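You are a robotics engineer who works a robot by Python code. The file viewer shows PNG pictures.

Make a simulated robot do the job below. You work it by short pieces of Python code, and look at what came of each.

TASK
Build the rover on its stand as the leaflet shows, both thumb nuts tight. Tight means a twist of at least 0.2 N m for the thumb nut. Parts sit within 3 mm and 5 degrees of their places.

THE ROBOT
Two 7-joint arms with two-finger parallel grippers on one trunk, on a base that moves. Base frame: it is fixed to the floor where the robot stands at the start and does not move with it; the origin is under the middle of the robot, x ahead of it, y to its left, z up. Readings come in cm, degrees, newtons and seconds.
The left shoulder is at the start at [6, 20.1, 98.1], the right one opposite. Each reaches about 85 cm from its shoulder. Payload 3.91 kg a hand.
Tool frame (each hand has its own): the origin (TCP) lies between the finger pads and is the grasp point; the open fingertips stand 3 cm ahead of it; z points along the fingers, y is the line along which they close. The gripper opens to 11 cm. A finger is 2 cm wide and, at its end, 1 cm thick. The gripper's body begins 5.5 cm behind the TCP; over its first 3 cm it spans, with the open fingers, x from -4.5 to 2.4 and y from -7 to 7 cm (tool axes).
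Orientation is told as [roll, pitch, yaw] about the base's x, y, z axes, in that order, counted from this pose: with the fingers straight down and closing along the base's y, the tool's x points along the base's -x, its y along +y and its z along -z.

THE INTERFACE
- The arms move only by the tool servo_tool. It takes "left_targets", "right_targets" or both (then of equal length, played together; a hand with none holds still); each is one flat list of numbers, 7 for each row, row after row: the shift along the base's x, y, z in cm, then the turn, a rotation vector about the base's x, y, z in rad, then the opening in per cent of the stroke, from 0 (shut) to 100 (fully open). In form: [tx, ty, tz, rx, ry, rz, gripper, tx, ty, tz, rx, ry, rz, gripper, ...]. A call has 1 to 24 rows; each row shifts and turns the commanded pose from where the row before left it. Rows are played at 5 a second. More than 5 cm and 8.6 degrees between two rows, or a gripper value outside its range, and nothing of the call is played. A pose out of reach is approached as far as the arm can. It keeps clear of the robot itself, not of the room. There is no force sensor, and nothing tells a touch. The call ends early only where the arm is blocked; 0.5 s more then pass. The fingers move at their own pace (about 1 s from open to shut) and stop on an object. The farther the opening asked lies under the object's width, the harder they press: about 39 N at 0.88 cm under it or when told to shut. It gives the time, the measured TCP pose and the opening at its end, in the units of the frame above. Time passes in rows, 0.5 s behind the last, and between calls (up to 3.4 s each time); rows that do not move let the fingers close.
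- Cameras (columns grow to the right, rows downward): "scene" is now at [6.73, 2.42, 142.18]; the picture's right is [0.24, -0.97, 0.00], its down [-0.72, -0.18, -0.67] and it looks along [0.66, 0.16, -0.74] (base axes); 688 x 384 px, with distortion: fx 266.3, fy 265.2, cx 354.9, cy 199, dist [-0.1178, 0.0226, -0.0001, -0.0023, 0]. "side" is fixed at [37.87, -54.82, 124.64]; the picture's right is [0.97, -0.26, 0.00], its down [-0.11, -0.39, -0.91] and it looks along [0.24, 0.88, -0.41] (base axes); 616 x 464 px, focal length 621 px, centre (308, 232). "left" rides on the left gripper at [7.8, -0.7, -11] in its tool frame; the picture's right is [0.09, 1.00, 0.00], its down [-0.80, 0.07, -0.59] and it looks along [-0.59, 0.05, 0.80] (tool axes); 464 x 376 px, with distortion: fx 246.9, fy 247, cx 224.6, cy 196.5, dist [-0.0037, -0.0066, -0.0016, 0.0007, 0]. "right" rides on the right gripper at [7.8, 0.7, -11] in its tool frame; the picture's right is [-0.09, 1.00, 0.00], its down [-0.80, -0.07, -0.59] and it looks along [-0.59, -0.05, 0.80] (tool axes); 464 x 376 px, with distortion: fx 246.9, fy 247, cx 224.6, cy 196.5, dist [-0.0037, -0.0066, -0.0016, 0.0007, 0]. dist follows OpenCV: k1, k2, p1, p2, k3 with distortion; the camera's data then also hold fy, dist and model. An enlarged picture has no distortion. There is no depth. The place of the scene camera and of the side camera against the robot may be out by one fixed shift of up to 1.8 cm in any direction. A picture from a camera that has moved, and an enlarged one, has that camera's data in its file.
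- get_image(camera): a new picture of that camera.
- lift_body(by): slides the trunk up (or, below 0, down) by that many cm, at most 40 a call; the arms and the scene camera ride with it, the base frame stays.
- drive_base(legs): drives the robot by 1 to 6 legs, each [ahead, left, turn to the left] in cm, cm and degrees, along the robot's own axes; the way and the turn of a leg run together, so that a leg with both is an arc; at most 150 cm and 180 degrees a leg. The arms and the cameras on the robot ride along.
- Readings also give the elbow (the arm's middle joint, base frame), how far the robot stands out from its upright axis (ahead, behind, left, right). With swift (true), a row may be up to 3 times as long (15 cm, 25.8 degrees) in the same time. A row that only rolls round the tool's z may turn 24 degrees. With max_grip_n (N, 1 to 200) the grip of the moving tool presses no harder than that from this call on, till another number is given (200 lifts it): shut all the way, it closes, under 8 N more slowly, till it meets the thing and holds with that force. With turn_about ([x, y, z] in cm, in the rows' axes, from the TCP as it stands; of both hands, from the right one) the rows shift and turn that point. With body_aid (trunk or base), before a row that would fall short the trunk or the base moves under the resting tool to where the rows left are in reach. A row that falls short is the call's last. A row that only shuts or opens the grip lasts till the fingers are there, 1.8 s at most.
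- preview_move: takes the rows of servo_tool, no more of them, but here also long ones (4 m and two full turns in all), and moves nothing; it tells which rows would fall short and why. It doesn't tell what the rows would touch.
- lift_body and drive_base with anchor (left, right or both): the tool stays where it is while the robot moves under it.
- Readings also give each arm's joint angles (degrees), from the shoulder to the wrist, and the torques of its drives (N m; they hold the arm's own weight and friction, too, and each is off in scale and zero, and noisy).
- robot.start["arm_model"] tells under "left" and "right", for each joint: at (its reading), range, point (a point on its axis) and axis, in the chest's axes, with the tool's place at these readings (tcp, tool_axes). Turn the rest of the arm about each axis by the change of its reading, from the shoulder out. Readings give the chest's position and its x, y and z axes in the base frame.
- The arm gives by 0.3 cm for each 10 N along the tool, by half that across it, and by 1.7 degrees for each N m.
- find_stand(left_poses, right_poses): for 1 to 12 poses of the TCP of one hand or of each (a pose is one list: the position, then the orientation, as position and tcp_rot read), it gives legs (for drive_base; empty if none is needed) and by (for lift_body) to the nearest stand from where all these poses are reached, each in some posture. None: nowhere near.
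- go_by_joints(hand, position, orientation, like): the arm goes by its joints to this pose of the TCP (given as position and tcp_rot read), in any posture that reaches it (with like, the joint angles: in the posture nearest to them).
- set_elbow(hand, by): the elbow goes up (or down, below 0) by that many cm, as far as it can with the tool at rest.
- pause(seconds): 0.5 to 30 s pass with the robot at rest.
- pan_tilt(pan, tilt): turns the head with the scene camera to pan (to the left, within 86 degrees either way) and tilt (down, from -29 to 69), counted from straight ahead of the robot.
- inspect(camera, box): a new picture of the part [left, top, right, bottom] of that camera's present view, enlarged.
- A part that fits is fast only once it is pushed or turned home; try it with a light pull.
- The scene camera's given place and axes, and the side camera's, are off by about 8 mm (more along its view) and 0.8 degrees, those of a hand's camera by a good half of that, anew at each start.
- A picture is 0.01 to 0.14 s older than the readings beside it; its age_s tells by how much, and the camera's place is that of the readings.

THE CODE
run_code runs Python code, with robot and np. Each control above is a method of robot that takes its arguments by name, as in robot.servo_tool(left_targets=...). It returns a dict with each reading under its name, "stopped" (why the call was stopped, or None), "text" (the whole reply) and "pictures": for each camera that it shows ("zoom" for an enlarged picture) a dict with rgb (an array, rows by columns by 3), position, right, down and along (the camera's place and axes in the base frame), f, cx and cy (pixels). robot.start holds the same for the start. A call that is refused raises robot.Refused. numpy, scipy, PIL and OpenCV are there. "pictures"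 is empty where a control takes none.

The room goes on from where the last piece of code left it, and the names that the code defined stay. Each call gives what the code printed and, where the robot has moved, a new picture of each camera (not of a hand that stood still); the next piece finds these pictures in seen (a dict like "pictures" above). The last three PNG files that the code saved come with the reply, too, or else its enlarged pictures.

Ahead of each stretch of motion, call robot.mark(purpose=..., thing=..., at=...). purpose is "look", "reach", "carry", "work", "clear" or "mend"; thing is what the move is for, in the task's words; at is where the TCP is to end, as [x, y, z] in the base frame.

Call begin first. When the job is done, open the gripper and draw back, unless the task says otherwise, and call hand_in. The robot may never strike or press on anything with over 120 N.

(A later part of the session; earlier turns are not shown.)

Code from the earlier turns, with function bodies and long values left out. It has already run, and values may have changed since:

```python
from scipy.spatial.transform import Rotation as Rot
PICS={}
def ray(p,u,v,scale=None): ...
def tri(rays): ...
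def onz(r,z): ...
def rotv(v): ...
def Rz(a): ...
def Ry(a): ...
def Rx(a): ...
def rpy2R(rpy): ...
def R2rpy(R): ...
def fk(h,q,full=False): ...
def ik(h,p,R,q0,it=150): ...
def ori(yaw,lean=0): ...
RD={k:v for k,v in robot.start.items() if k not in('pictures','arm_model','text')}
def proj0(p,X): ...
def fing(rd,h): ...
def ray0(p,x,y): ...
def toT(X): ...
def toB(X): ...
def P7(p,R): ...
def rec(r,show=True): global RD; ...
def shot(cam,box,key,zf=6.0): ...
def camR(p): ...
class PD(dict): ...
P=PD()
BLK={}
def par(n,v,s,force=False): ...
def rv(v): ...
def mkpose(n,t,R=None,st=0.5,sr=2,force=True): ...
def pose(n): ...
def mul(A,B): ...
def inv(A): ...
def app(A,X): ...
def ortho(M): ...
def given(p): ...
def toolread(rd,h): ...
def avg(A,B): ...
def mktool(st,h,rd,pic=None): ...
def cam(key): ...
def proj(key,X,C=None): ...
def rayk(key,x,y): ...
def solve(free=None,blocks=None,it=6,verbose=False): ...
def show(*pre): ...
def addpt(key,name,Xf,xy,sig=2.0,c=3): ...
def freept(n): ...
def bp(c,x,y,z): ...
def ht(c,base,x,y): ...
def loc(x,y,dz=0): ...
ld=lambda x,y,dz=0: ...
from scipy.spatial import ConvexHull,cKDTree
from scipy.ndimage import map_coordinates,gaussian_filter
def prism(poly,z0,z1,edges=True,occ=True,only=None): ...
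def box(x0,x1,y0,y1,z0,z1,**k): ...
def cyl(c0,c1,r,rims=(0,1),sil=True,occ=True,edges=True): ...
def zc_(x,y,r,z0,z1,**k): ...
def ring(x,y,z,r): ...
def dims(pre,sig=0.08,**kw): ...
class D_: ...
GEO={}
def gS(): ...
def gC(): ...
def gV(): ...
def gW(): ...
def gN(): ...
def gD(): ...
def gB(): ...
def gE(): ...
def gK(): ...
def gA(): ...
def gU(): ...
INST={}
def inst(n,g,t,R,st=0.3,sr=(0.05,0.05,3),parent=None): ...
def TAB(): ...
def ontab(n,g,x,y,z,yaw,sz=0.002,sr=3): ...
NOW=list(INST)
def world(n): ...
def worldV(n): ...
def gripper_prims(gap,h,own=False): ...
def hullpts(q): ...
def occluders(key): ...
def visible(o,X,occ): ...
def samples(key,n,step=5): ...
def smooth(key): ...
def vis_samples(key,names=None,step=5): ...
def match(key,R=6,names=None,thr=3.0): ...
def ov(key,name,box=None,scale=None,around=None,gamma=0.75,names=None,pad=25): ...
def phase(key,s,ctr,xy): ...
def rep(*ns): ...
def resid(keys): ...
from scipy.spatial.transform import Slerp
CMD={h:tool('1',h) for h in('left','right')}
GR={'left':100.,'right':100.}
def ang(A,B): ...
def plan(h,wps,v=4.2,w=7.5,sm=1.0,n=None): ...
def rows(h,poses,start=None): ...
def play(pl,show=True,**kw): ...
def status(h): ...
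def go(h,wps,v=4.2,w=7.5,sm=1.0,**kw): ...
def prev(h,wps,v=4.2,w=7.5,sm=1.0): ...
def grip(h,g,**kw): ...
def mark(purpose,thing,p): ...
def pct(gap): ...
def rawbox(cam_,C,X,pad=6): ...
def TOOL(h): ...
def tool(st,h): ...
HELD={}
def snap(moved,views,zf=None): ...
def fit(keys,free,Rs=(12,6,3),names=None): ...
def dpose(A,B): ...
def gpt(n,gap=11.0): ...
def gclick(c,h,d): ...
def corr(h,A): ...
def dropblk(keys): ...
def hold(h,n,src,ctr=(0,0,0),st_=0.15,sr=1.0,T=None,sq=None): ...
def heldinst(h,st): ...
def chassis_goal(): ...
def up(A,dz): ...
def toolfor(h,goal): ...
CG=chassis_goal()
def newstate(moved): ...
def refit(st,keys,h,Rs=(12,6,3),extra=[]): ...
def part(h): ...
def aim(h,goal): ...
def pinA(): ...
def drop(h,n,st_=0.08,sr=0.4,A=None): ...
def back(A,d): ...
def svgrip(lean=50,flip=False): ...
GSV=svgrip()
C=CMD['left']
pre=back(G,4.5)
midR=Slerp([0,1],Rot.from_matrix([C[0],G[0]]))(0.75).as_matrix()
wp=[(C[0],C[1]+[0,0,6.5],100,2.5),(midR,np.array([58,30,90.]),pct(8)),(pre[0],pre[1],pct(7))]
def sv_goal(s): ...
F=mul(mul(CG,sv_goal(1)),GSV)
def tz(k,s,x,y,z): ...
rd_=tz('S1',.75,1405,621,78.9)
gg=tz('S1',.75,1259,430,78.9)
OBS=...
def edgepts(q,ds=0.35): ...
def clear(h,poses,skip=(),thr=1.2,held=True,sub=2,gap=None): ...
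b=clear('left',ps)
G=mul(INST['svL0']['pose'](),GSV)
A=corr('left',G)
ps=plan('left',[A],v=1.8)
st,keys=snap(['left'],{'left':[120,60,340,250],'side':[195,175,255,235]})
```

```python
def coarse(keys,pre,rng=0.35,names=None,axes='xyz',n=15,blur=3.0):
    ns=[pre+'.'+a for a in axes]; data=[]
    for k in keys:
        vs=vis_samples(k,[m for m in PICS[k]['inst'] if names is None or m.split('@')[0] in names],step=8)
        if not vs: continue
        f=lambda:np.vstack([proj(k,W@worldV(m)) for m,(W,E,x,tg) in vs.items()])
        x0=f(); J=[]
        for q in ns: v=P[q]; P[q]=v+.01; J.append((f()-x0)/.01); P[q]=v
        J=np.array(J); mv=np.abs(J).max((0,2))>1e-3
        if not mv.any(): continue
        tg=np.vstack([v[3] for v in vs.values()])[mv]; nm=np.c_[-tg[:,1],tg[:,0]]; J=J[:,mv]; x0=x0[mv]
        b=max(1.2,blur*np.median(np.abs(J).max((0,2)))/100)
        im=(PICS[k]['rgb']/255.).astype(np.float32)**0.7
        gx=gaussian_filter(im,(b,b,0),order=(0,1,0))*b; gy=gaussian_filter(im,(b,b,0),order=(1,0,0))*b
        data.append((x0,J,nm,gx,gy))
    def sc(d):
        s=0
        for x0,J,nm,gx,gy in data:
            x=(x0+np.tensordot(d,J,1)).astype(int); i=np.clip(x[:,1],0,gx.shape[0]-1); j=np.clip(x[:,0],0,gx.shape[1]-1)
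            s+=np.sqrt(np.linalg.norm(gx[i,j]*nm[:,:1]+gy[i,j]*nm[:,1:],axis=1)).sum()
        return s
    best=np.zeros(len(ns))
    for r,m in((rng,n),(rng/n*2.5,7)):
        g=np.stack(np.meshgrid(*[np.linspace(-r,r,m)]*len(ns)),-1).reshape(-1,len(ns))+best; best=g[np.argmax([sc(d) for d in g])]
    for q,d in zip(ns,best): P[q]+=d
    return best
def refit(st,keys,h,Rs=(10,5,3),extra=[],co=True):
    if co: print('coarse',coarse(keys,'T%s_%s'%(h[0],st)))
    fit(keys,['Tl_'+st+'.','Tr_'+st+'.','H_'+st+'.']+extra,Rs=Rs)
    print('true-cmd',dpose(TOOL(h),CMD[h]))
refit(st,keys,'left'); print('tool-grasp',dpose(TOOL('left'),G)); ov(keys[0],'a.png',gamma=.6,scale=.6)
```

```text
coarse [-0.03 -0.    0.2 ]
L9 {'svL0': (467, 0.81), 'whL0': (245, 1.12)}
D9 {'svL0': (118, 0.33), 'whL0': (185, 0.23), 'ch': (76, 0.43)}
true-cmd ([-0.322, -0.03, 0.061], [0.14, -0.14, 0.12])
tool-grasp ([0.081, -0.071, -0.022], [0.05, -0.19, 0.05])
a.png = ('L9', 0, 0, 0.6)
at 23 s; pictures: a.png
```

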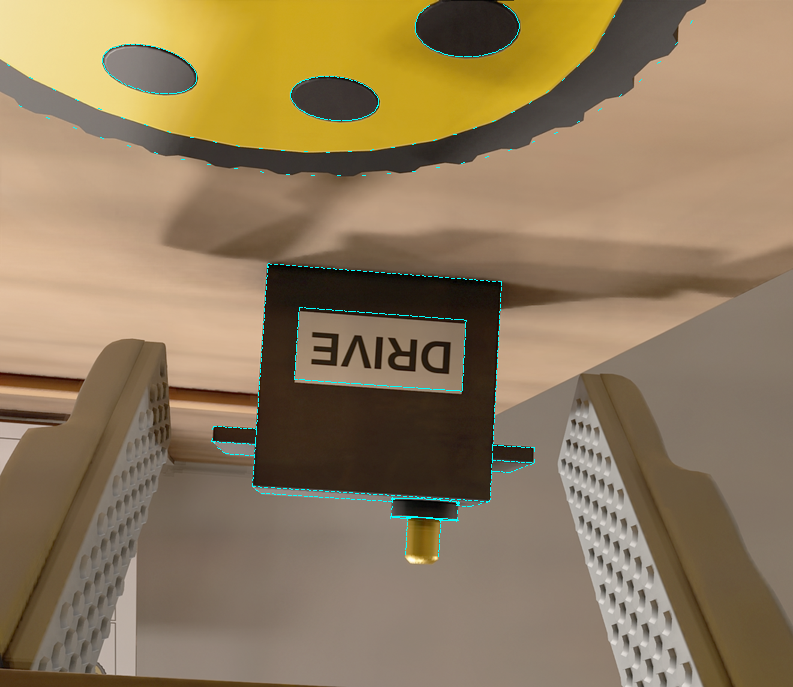

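```python
S=INST['svL0']['pose']()
for s in (4.7,4.8,4.9): print(s,proj('L9',app(S,[0,P['dV.sy'],s]))*0.6)
grip('left',pct(4.4))
hold('left','svLH','svL0',ctr=(0,0,2.9),sq=(0,1,0))
st,keys=snap(['left'],{'left':[120,60,340,250]})
fit(keys,['Tl_'+st+'.'],Rs=(25,12,6,3),names=['whL0'])
print(coarse(keys,'o_svLH',rng=.2,names=['svLH'])); fit(keys,['o_svLH'],Rs=(10,5,3))
print('true-cmd',dpose(TOOL('left'),CMD['left'])); print('grip',dpose(inv(pose('o_svLH')),GSV)); show('o_svLH'); ov(keys[0],'a.png',gamma=.6,scale=.6)
```

```text
4.7 [[422.15 555.05]]
4.8 [[421.83 560.71]]
4.9 [[421.51 566.38]]
t 23.5 left cmd [61.72 35.89 82.13] read-cmd [-0.19  0.   -0.11] [0.11 0.02 0.13] gap 5.3 q [-17.1, 36.8, -52.4, 137.1, -30.7, -46.9, 17.4] tq [-2.48, -6.91, -0.43, -2.16, 0.16, -0.83, 0.14] chest z 98.1
L10 {'whL0': (247, 0.92)}
[-0.09  0.01 -0.04]
L10 {'whL0': (246, 0.8), 'svLH@10': (437, 0.65)}
true-cmd ([-0.307, -0.061, 0.012], [0.09, 0.03, 0.08])
grip ([0.168, -0.017, -0.072], [0.01, 0.47, 0.39])
o_svLH .x=1.573(0.010) .a=0.303(0.254) .y=0.001(0.005) .b=-0.667(0.109) .z=4.350(0.014) .c=0.243(0.161)
a.png = ('L10', 0, 0, 0.6)
at 24 s; pictures: scene, left, side, a.png
```

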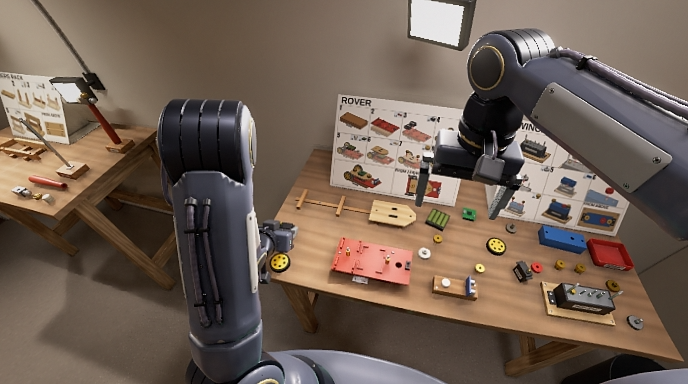

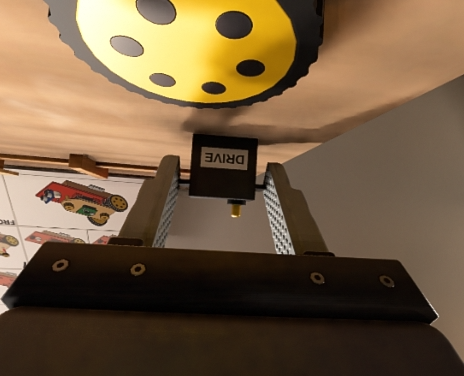

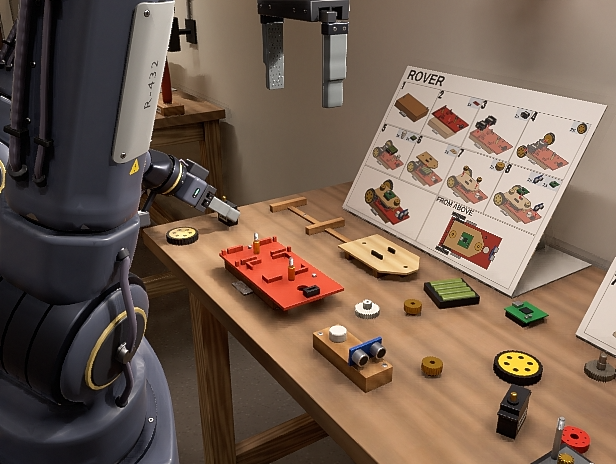

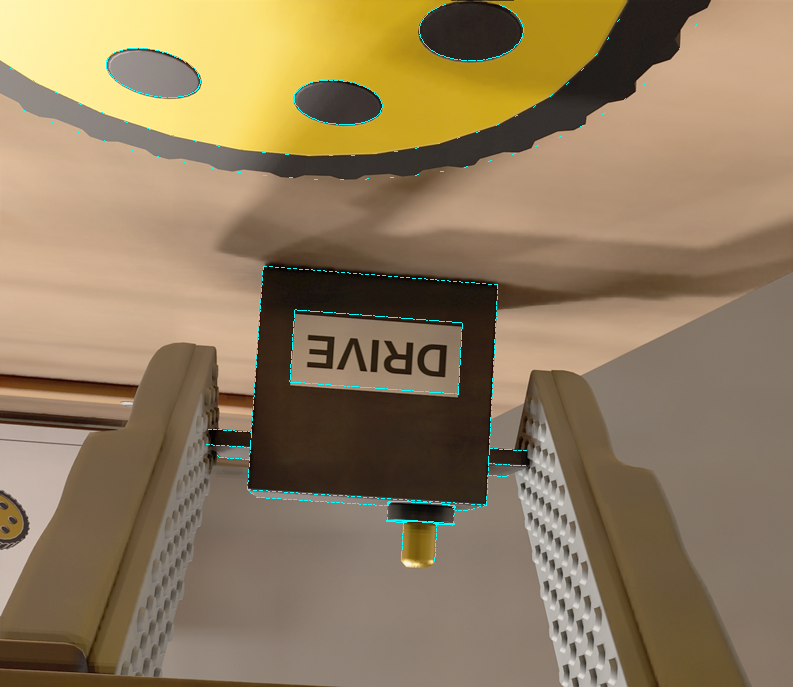

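```python
def CH(): return INST['ch']['pose']()
def reach_ok(h,ps):
    q=ps if len(ps)<=24 else [ps[i] for i in np.linspace(0,len(ps)-1,24).round().astype(int)]
    t=robot.preview_move(**{h+'_targets':rows(h,q)})['text']
    if 'every row is in reach' not in t: print(t); return False
    return True
def safe_go(h,wp,purpose,thing,at,lim=0.25,skip=(),**kw):
    ps=plan(h,wp,**kw); b=clear(h,ps,skip=skip)
    if all(v[0]>lim or v[1]<=1 for v in b.values()) and reach_ok(h,ps):
        mark(purpose,thing,at); play({h:ps}); return True
    print('NOT RUN'); return False
def slerp(A,B,t): return Slerp([0,1],Rot.from_matrix([A,B]))(t).as_matrix()
goal=mul(CH(),sv_goal(1)); G=toolfor('left',goal); C=CMD['left']; off=np.array([0.1,0,-0.1])
wp=[(C[0],C[1]+[0,0,3.5],None,2),(slerp(C[0],G[0],.85),G[1]+[0.8,1.5,6]),(G[0],G[1]+off+[0,0,3.5]),(G[0],G[1]+off+[0,0,1.6],None,1.2)]
if safe_go('left',wp,'carry','servo',G[1]):
    st,keys=snap(['left'],{'left':[100,40,350,255],'side':['svLH','ch'],'right':['svLH','ch']})
    fit(keys[:1],['o_svLH'],Rs=(10,5,3),names=['svLH'])
    refit(st,keys,'left',extra=['o_svLH'])
    print('part-goal',dpose(part('left'),goal)); print('grip',dpose(inv(pose('o_svLH')),GSV)); ov(keys[0],'a.png',gamma=.6); ov(keys[1],'b.png',gamma=.6,around=['svLH@'+st],pad=110)
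```

```text
18 rows; clearance {('table', 'held'): (0.28, 0.5), ('ch', 'held'): (0.62, 18.0), ('ch', 'tip'): (0.74, 18.0), ('stand', 'held'): (1.13, 18.0)}
t 27.4 left cmd [64.75 16.29 85.73] read-cmd [-0.28 -0.01  0.09] [-0.05  0.14  0.26] gap 4.39 q [-16.2, 57.1, -14.2, 69.1, -0.6, 97.4, 12.2] tq [-4.09, -13.19, 1.06, -4.88, 0.08, 0.61, 0.1] chest z 98.1
L11 {'svLH@11': (172, 0.5)}
coarse [0.1  0.07 0.15]
L11 {'stand': (38, 0.53), 'ch': (999, 0.62), 'svLH@11': (179, 0.69)}
D11 {'stand': (131, 0.59), 'deck0': (35, 0.15), 'ch': (1011, 0.59), 'svLH@11': (32, 0.77)}
R11 {'stand': (83, 1.26), 'ch': (1014, 0.32), 'svLH@11': (46, 0.65)}
true-cmd ([-0.197, 0.017, 0.217], [-0.1, 0.12, 0.14])
part-goal ([-0.169, 0.113, 1.467], [0.51, 1.12, -0.4])
grip ([-0.162, -0.061, -0.052], [-0.53, -0.52, -0.25])
a.png = ('L11', 0, 0, 0.77)
b.png = ('D11', 145, 0, np.float64(3.3))
at 27 s; pictures: scene, left, side, a.png, b.png
```

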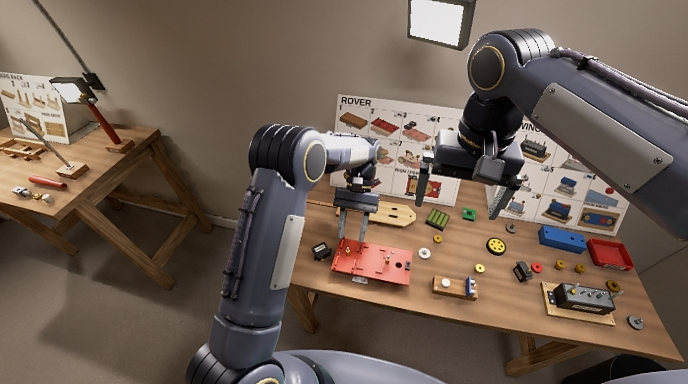

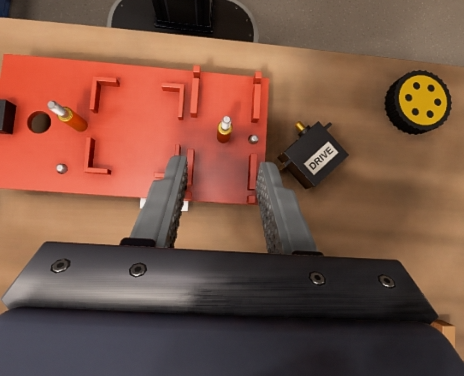

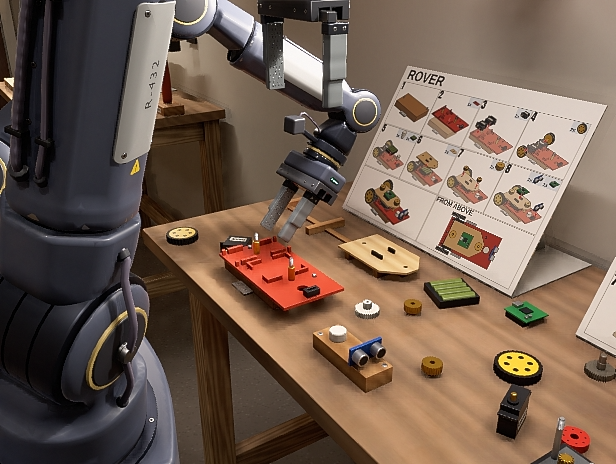

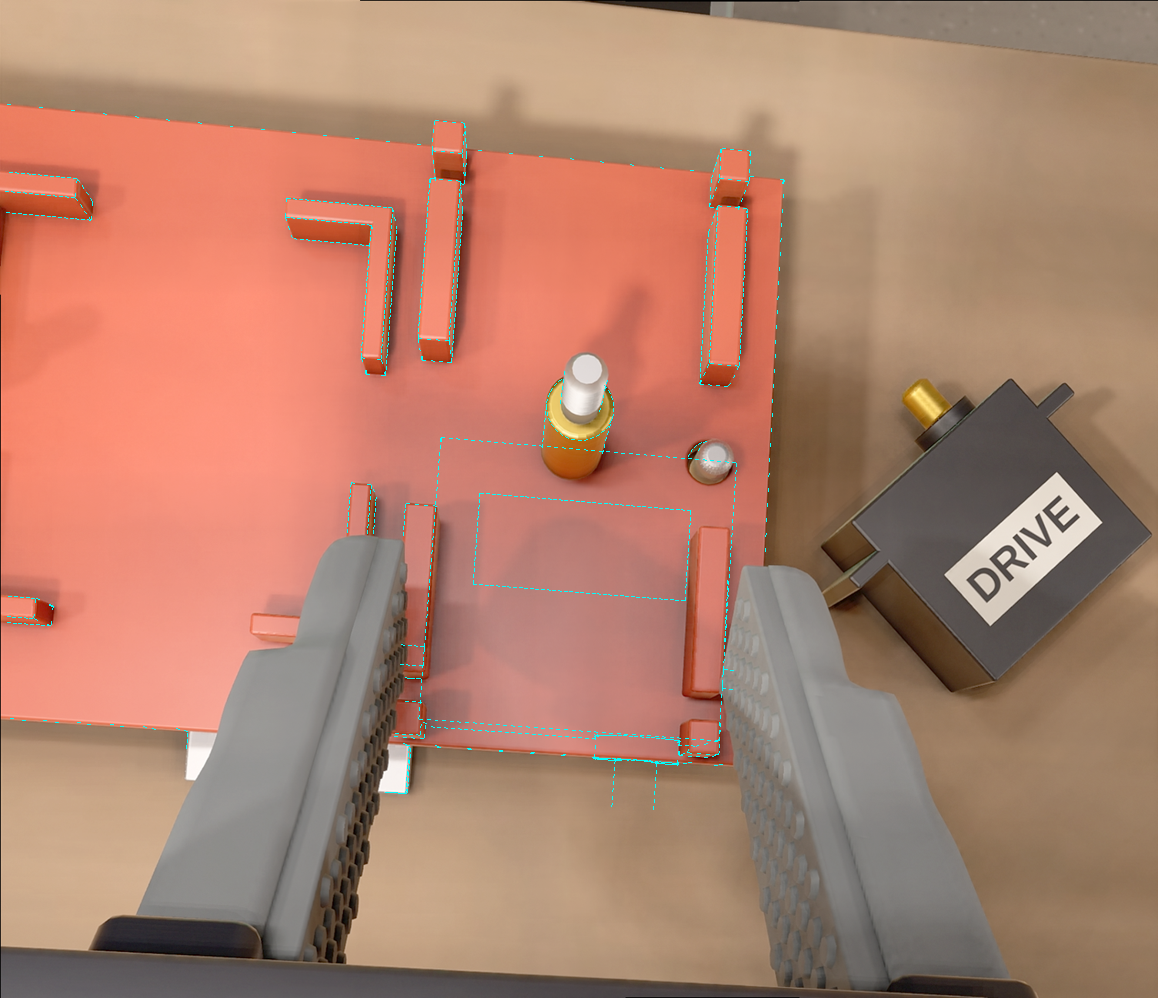

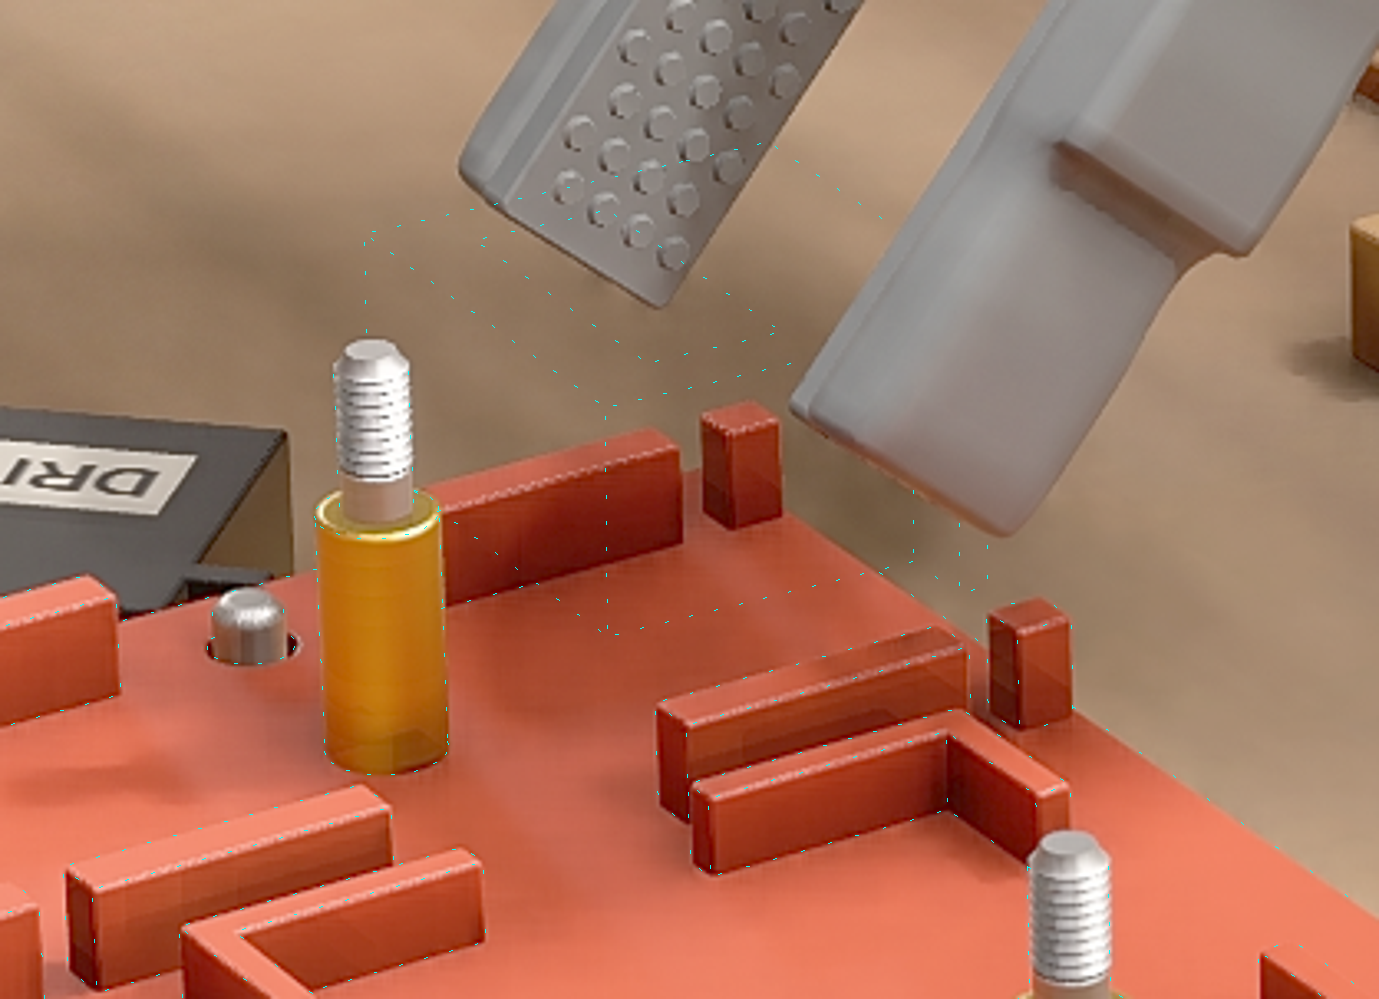

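```python
dropblk(['L11','D11','R11','L10']); del HELD['left']
c=('L11',0,0,0.77); q=[bp(c,*x,80.07) for x in[(1010,379),(853,524),(995,678),(1152,535)]]; print(np.array(q))
zs=(q[0]+q[1]-q[2]-q[3]); zs/=np.linalg.norm(zs); xs=np.array([0,0,1.]); ys=np.cross(zs,xs); print(ys,(q[0]-q[1])/3.95)
o=(q[2]+q[3])/2-[0,0,.985]
inst('svL1','servo',o,np.array([xs,ys,zs]).T,(.3,.3,.03),(.3,.3,3)); NOW.append('svL1')
st,keys=snap(['left'],{'left':[0,40,464,255],'side':['svL1','ch'],'scene':['svL1','ch']})
refit(st,keys,'left',extra=['o_svL1.'])
fit(keys,['Tl_'+st+'.','H_'+st+'.','o_svL1.','o_ch.'],Rs=(3,))
print('chassis-goal',dpose(CH(),CG)); S=INST['svL1']['pose'](); print(S[1],S[0],np.degrees(np.arctan2(S[0][1,2],S[0][0,2])))
ov(keys[0],'a.png',around=['svL1'],pad=200); ov(keys[2],'b.png')
```

```text
[[57.05 23.89 80.07]
 [59.93 21.23 80.07]
 [62.39 23.9  80.07]
 [59.61 26.6  80.07]]
[-0.73  0.68  0.  ] [-0.73  0.67  0.  ]
coarse [0.1  0.07 0.13]
L12 {'stand': (45, 0.51), 'whL0': (303, 0.33), 'ch': (1958, 0.74), 'svL1': (547, 0.63)}
D12 {'stand': (133, 0.57), 'deck0': (35, 0.15), 'ch': (1080, 0.57), 'svL1': (161, 0.34)}
S12 {'stand': (86, 0.3), 'ch': (680, 0.37), 'svL1': (157, 0.4)}
true-cmd ([-0.193, 0.009, 0.212], [-0.05, 0.15, 0.12])
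L12 {'stand': (46, 0.74), 'whL0': (303, 0.33), 'ch': (1963, 0.69), 'svL1': (546, 0.62)}
D12 {'stand': (133, 0.57), 'deck0': (35, 0.15), 'ch': (1080, 0.39), 'svL1': (160, 0.37)}
S12 {'stand': (87, 0.32), 'ch': (680, 0.37), 'svL1': (157, 0.36)}
chassis-goal ([0.016, -0.041, 0.058], [-0.0, 0.04, 0.1])
[61.02 25.27 79.09] [[-0.01 -0.72 -0.69]
 [-0.    0.69 -0.72]
 [ 1.   -0.   -0.01]] -133.54089720429113
a.png = ('L12', 1480, 301, np.float64(1.23))
b.png = ('S12', 0, 0, 1.95)
at 27 s; pictures: a.png, b.png
```

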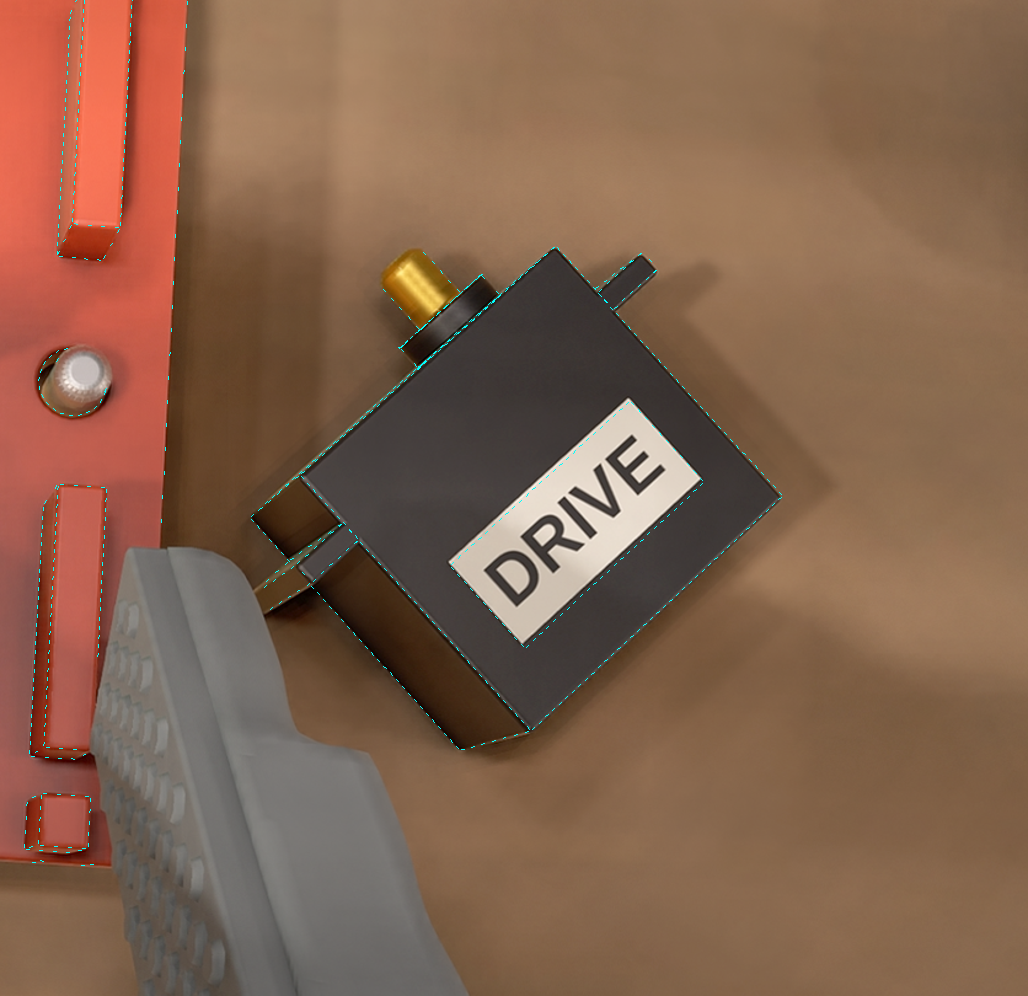

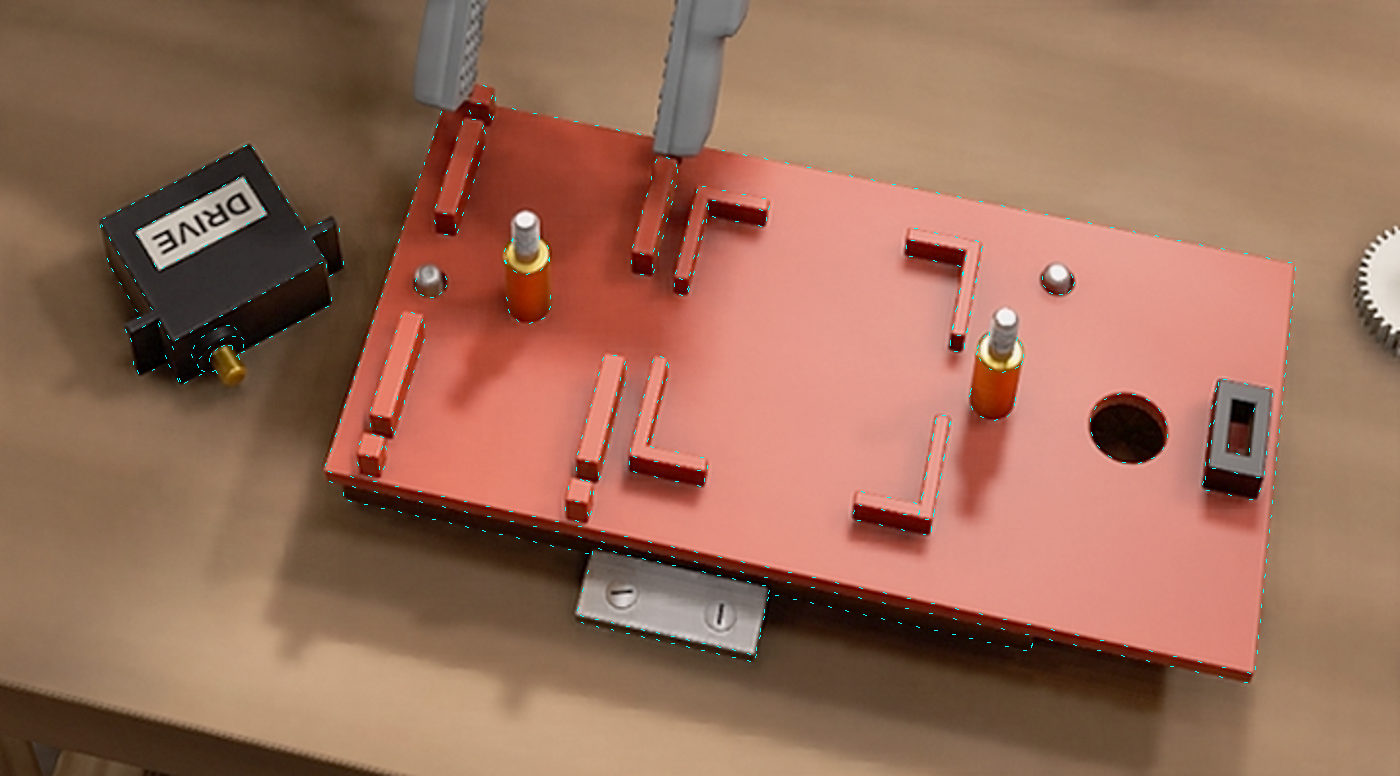

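```python
for b in list(BLK):
    if b[0][1:] in('3','4','5','6','7','10','11'): del BLK[b]
solve(it=3); show('mnt_left','mnt_right','cam_side','tab','dV','dW','g.'); CG=chassis_goal(); print('chassis-goal',dpose(CH(),CG)); print(P['dC.t'],P['dS.h'])
# grip of a lying servo from above, in the servo's frame (+x up)
Rg=Ry(90)@ori(0); GSV2=(Rg,np.array([0.12+3.0,0,1.42])); print(Rg)
G=mul(INST['svL1']['pose'](),GSV2); print(G[1],R2rpy(G[0])); C=CMD['left']; off=np.array([0.2,0,-0.15])
wp=[(C[0],C[1]+[1,0,3],pct(4.8),2.5),(G[0],G[1]+off+[0,0,6.5],pct(5.2)),(G[0],G[1]+off+[0,0,2.0],pct(5.2),2)]
if safe_go('left',wp,'mend','servo',G[1]):
    st,keys=snap(['left'],{'left':[40,20,360,255]})
    refit(st,keys,'left'); print('tool-grasp',dpose(TOOL('left'),G)); ov(keys[0],'a.png',scale=.55)
```

```text
mnt_left .x=8.087(0.016) .a=-0.363(0.038) .y=-0.643(0.009) .b=0.181(0.053) .z=-10.593(0.036) .c=0.255(0.047)
mnt_right .x=7.629(0.019) .a=0.201(0.044) .y=1.011(0.010) .b=0.011(0.060) .z=-11.108(0.037) .c=-0.320(0.051)
cam_side .x=19.683(0.072) .a=0.113(0.034) .y=-63.014(0.078) .b=0.250(0.047) .z=123.754(0.068) .c=0.315(0.043)
tab .z=78.077(0.026) .a=0.051(0.033) .b=-0.045(0.048)
dV .t=0.986(0.002) .l=1.976(0.002) .h=3.743(0.004) .f0=2.779(0.004) .f1=3.044(0.004) .fl=2.678(0.003) .sy=1.000(0.002) .br=0.586(0.002) .bh=0.311(0.003) .sr=0.291(0.002) .sh=1.100(0.080) .la=1.402(0.002) .lb0=0.708(0.006) .lb1=1.932(0.006)
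dW .r=2.777(0.003) .t=1.139(0.009) .yr=2.277(0.003) .hp=1.395(0.002) .hr=0.345(0.001)
g. bx=2.329(0.019) bz=-6.361(0.035) by1=2.503(0.009) by2=4.559(0.014) w=0.942(0.015) zt=2.981(0.033) b=0.060(0.016)
chassis-goal ([0.011, -0.039, 0.057], [-0.0, 0.04, 0.09])
0.46750786130607525 2.3327549831738557
[[-0.  0. -1.]
 [ 0.  1.  0.]
 [ 1.  0. -0.]]
[60.   24.23 82.18] [-0.18 -0.42 46.49]
14 rows; clearance {('ch', 'tip'): (0.87, 0.5), ('svL1', 'tip'): (0.95, 14.0)}
t 31.1 left cmd [60.2  24.23 84.03] read-cmd [-0.17  0.06  0.24] [-0.25  0.2   0.21] gap 5.19 q [-27.9, 29.8, -31.7, 113.4, -7.5, 40.5, 51.6] tq [-2.79, -6.97, 0.65, -4.32, 0.01, -0.01, 0.13] chest z 98.1
coarse [-0.   -0.02  0.02]
L13 {'stand': (4, 1.17), 'whL0': (173, 0.43), 'ch': (885, 0.86), 'svL1': (550, 0.67)}
true-cmd ([-0.215, 0.005, 0.249], [-0.26, 0.11, 0.2])
tool-grasp ([-0.015, 0.005, 2.099], [-0.26, 0.11, 0.2])
a.png = ('L13', 0, 0, 0.55)
at 31 s; pictures: scene, left, side, a.png
```

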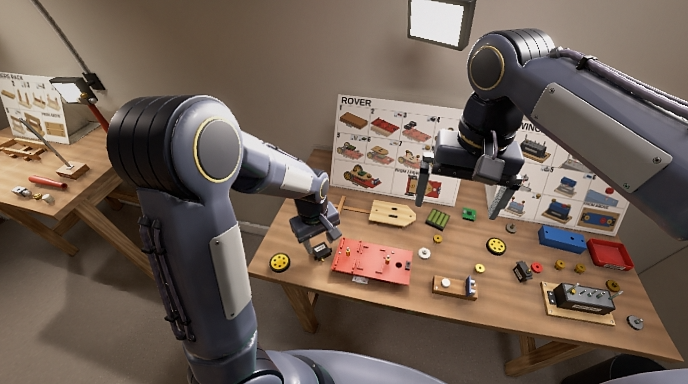

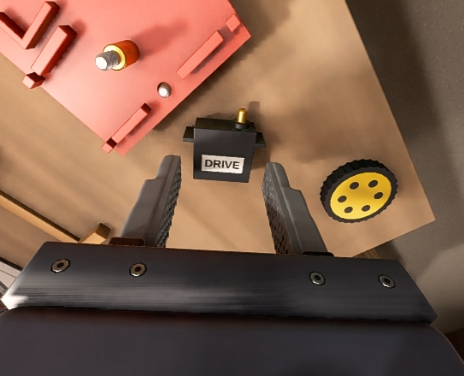

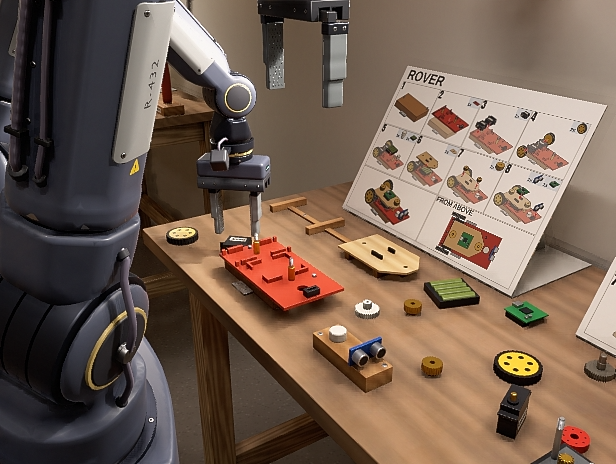

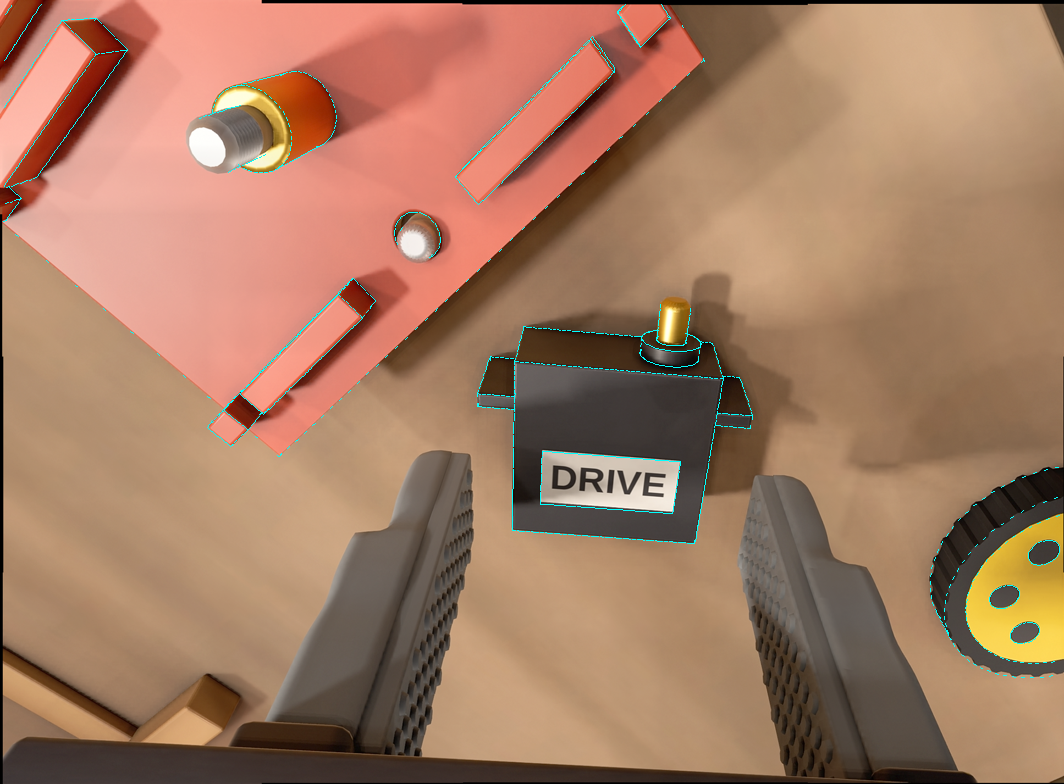

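```python
def rows(h,poses,start=None):
    A=CMD[h] if start is None else start; out=[]
    for R,p,g in poses:
        out+=[*toB(p-A[1]),*toB(Rot.from_matrix(R@A[0].T).as_rotvec()),round(min(100,max(0,g)),1)]; A=(R,p)
    return [float(x) for x in out]
A=corr('left',G); go('left',[(A[0],A[1]+[0,0,-0.03])],v=1.2,sm=0.7)
grip('left',0)
st,keys=snap(['left'],{'left':[40,20,360,255],'side':['svL1']})
print(coarse(keys,'Tl_'+st,names=['ch','whL0'])); fit(keys,['Tl_'+st+'.'],Rs=(10,5,3),names=['ch','whL0'])
hold('left','svAH','svL1',ctr=(0,0,1.4),sq=(0,1,0)); nn=heldinst('left',st)
for k in keys: PICS[k]['inst']=NOW+[nn]
fit(keys,['o_svAH'],Rs=(12,6,3))
print('true-cmd',dpose(TOOL('left'),CMD['left'])); print('grip',dpose(inv(pose('o_svAH')),GSV2)); ov(keys[0],'a.png',gamma=.6,around=[nn],pad=200,scale=.8)
```

```text
t 32.3 left cmd [60.22 24.23 81.9 ] read-cmd [-0.27 -0.    0.01] [-0.28 -0.18  0.31] gap 5.19 q [-26.1, 32.9, -30.9, 114.5, -6.7, 35.7, 51.1] tq [-2.35, -7.54, 0.97, -4.2, 0.06, -0.02, 0.09] chest z 98.1
t 33.5 left cmd [60.22 24.23 81.9 ] read-cmd [-0.26  0.07  0.08] [-0.08  0.04  0.02] gap 3.88 q [-26.4, 32.9, -31.1, 114.4, -7.0, 36.1, 51.2] tq [-2.71, -7.87, 0.78, -4.16, 0.01, -0.04, 0.12] chest z 98.1
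[-0.   -0.    0.08]
L14 {'whL0': (115, 0.41), 'ch': (806, 0.9)}
D14 {'whL0': (112, 0.19), 'ch': (600, 0.31)}
L14 {'stand': (6, 0.73), 'whL0': (113, 0.37), 'ch': (804, 0.88), 'svAH@14': (540, 0.62)}
D14 {'stand': (40, 0.73), 'whL0': (112, 0.19), 'ch': (600, 0.31), 'svAH@14': (134, 0.47)}
true-cmd ([-0.266, -0.047, 0.171], [-0.11, -0.02, 0.14])
grip ([-0.118, -0.004, 0.074], [-0.15, -0.43, 0.17])
a.png = ('L14', 638, 425, 0.8)
at 34 s; pictures: scene, left, side, a.png
```

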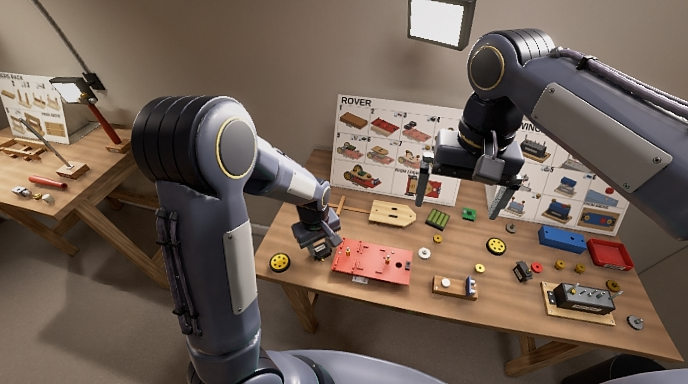

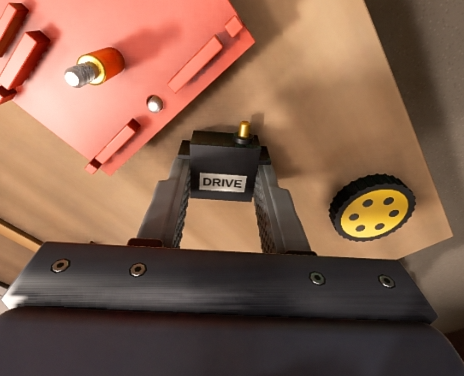

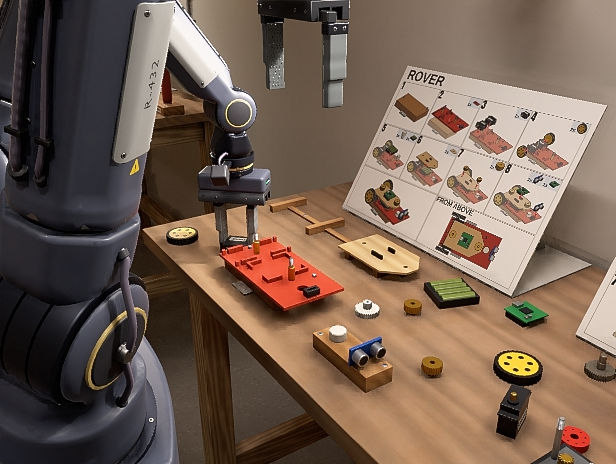

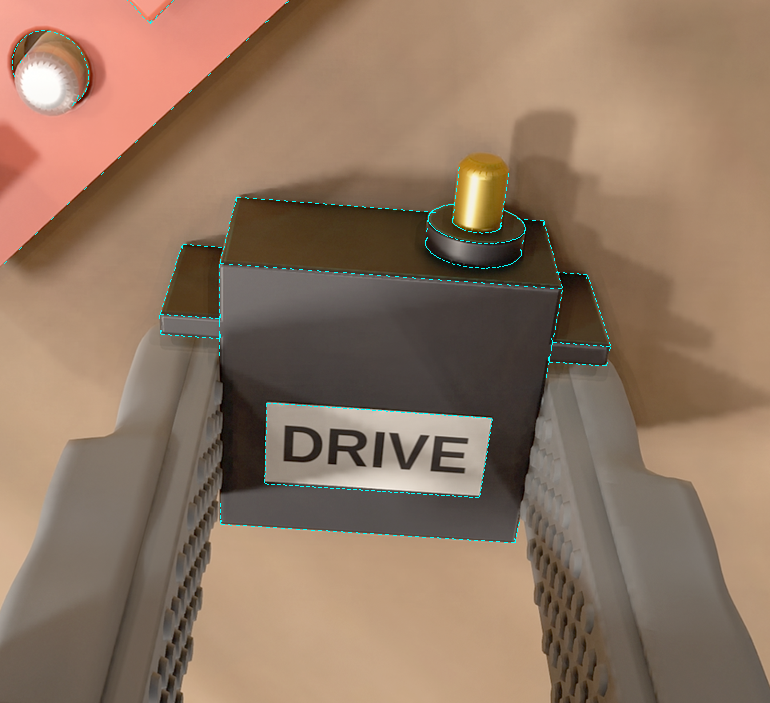

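```python
goal=mul(CH(),sv_goal(-1)); G=toolfor('left',goal); C=CMD['left']; off=np.array([0.27,0.02,-0.15])
wp=[(C[0],C[1]+[-0.5,0,6.0],None,2.5),(G[0],G[1]+off+[-0.6,0.5,4.2],None,3),(G[0],G[1]+off+[0,0,2.6],None,1.5),(G[0],G[1]+off+[0,0,1.25],None,1.0)]
if safe_go('left',wp,'carry','servo',G[1],lim=.15):
    st,keys=snap(['left'],{'left':[100,30,350,255],'side':['svAH','ch'],'right':['svAH','ch']})
    fit(keys[:1],['o_svAH'],Rs=(10,5,3),names=['svAH'])
    refit(st,keys,'left',extra=['o_svAH'])
    print('part-goal',dpose(part('left'),goal)); print('grip',dpose(inv(pose('o_svAH')),GSV2)); ov(keys[0],'a.png',gamma=.6,around=['svAH@'+st],pad=200); ov(keys[1],'b.png',gamma=.6,around=['svAH@'+st],pad=80,scale=2.5)
```

```text
13 rows; clearance {('table', 'tip'): (1.08, 0.5), ('table', 'held'): (0.13, 0.5), ('ch', 'tip'): (1.13, 6.5), ('ch', 'held'): (0.22, 13.0), ('stand', 'held'): (0.72, 13.0)}
t 36.5 left cmd [56.96 16.17 86.02] read-cmd [-0.1   0.13  0.01] [0.01 0.33 0.21] gap 3.88 q [-33.7, 26.9, -20.3, 117.6, -15.2, 42.9, 27.4] tq [-2.21, -6.48, 1.32, -4.44, 0.01, -0.01, 0.16] chest z 98.1
L15 {'svAH@15': (527, 0.74)}
coarse [-0.08 -0.    0.11]
L15 {'stand': (163, 0.83), 'ch': (750, 0.58), 'svAH@15': (530, 0.76)}
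D15 {'stand': (130, 0.52), 'deck0': (36, 0.18), 'ch': (961, 0.43), 'svAH@15': (198, 0.45)}
R15 {'stand': (81, 0.74), 'ch': (832, 0.34), 'svAH@15': (174, 0.5)}
true-cmd ([-0.227, 0.08, 0.143], [-0.06, 0.2, 0.23])
part-goal ([0.032, 0.099, 1.242], [-0.15, 0.18, 0.1])
grip ([-0.122, -0.008, 0.071], [-0.02, -0.41, 0.08])
a.png = ('L15', 269, 359, np.float64(1.14))
b.png = ('D15', 0, 0, 2.5)
at 37 s; pictures: scene, left, side, a.png, b.png
```

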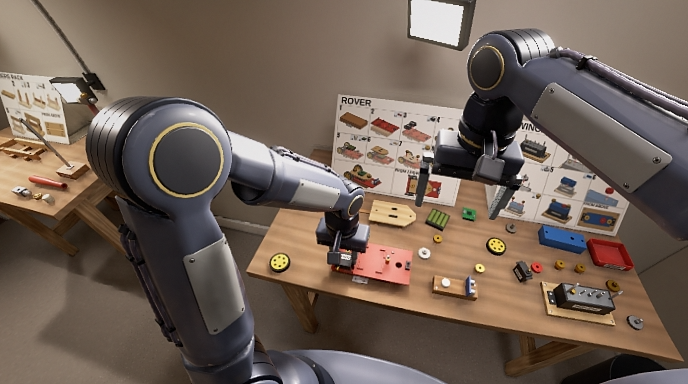

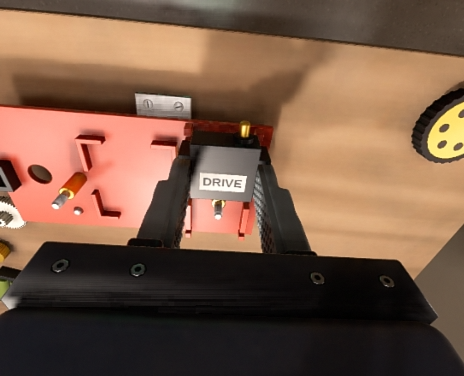

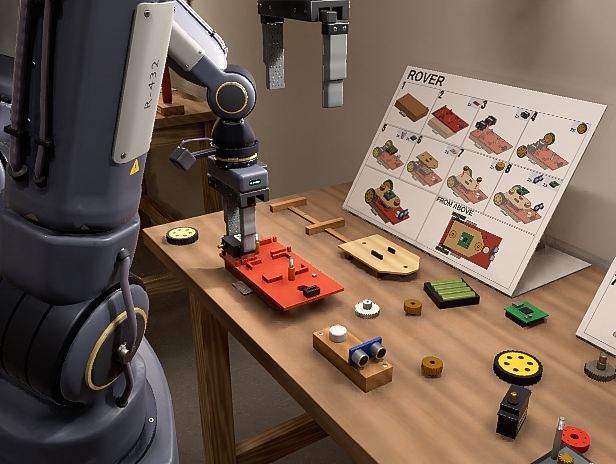

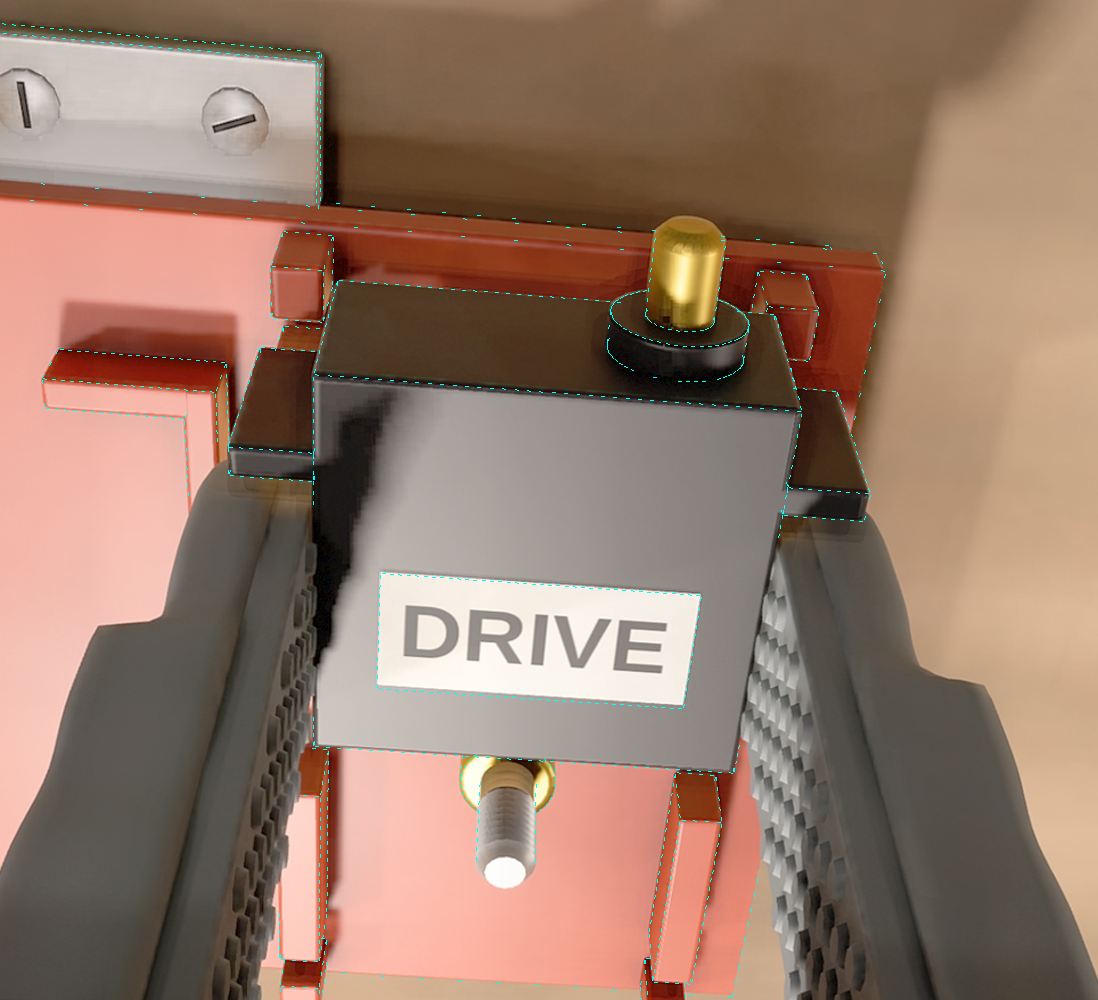

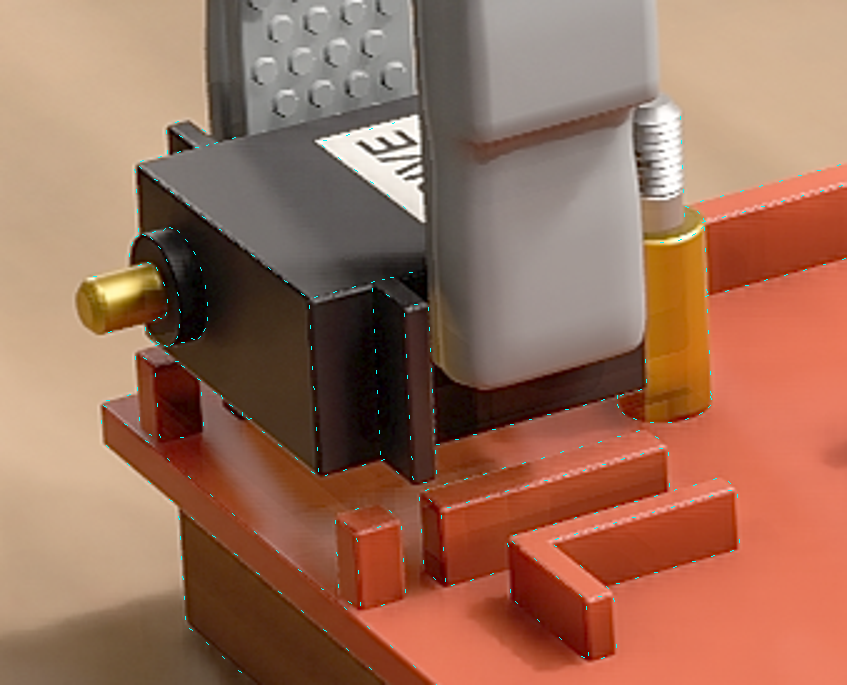

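```python
A=aim('left',up(goal,1.1)); B=aim('left',up(goal,0.6)); R=CMD['left'][0]
play({'left':[(R,A[1],0),(R,A[1]+[0,0,-.1],0),(R,B[1],0)]})
st,keys=snap(['left'],{'left':[130,60,320,255],'side':['svAH']})
refit(st,keys,'left',extra=['o_svAH'])
e=dpose(part('left'),goal); print('part-goal',e); print('grip',dpose(inv(pose('o_svAH')),GSV2)); ov(keys[1],'b.png',gamma=.6,scale=1.8)
```

```text
t 37.5 left cmd [56.92 16.07 85.37] read-cmd [-0.19 -0.06 -0.06] [0.01 0.33 0.21] gap 3.88 q [-33.6, 27.9, -20.3, 118.0, -15.2, 41.6, 27.8] tq [-2.29, -6.74, 1.46, -4.51, 0.1, -0.15, 0.09] chest z 98.1
coarse [0.05 0.05 0.13]
L16 {'stand': (161, 1.05), 'ch': (617, 0.68), 'svAH@16': (517, 0.61)}
D16 {'stand': (58, 0.63), 'whL0': (100, 0.24), 'ch': (480, 0.65), 'svAH@16': (168, 0.5)}
true-cmd ([-0.272, 0.029, 0.136], [-0.04, 0.26, 0.15])
part-goal ([-0.056, -0.05, 0.553], [-0.06, 0.54, 0.14])
grip ([-0.096, -0.008, 0.089], [-0.14, -0.71, 0.15])
b.png = ('D16', 0, 0, 1.8)
at 37 s; pictures: scene, left, side, b.png
```

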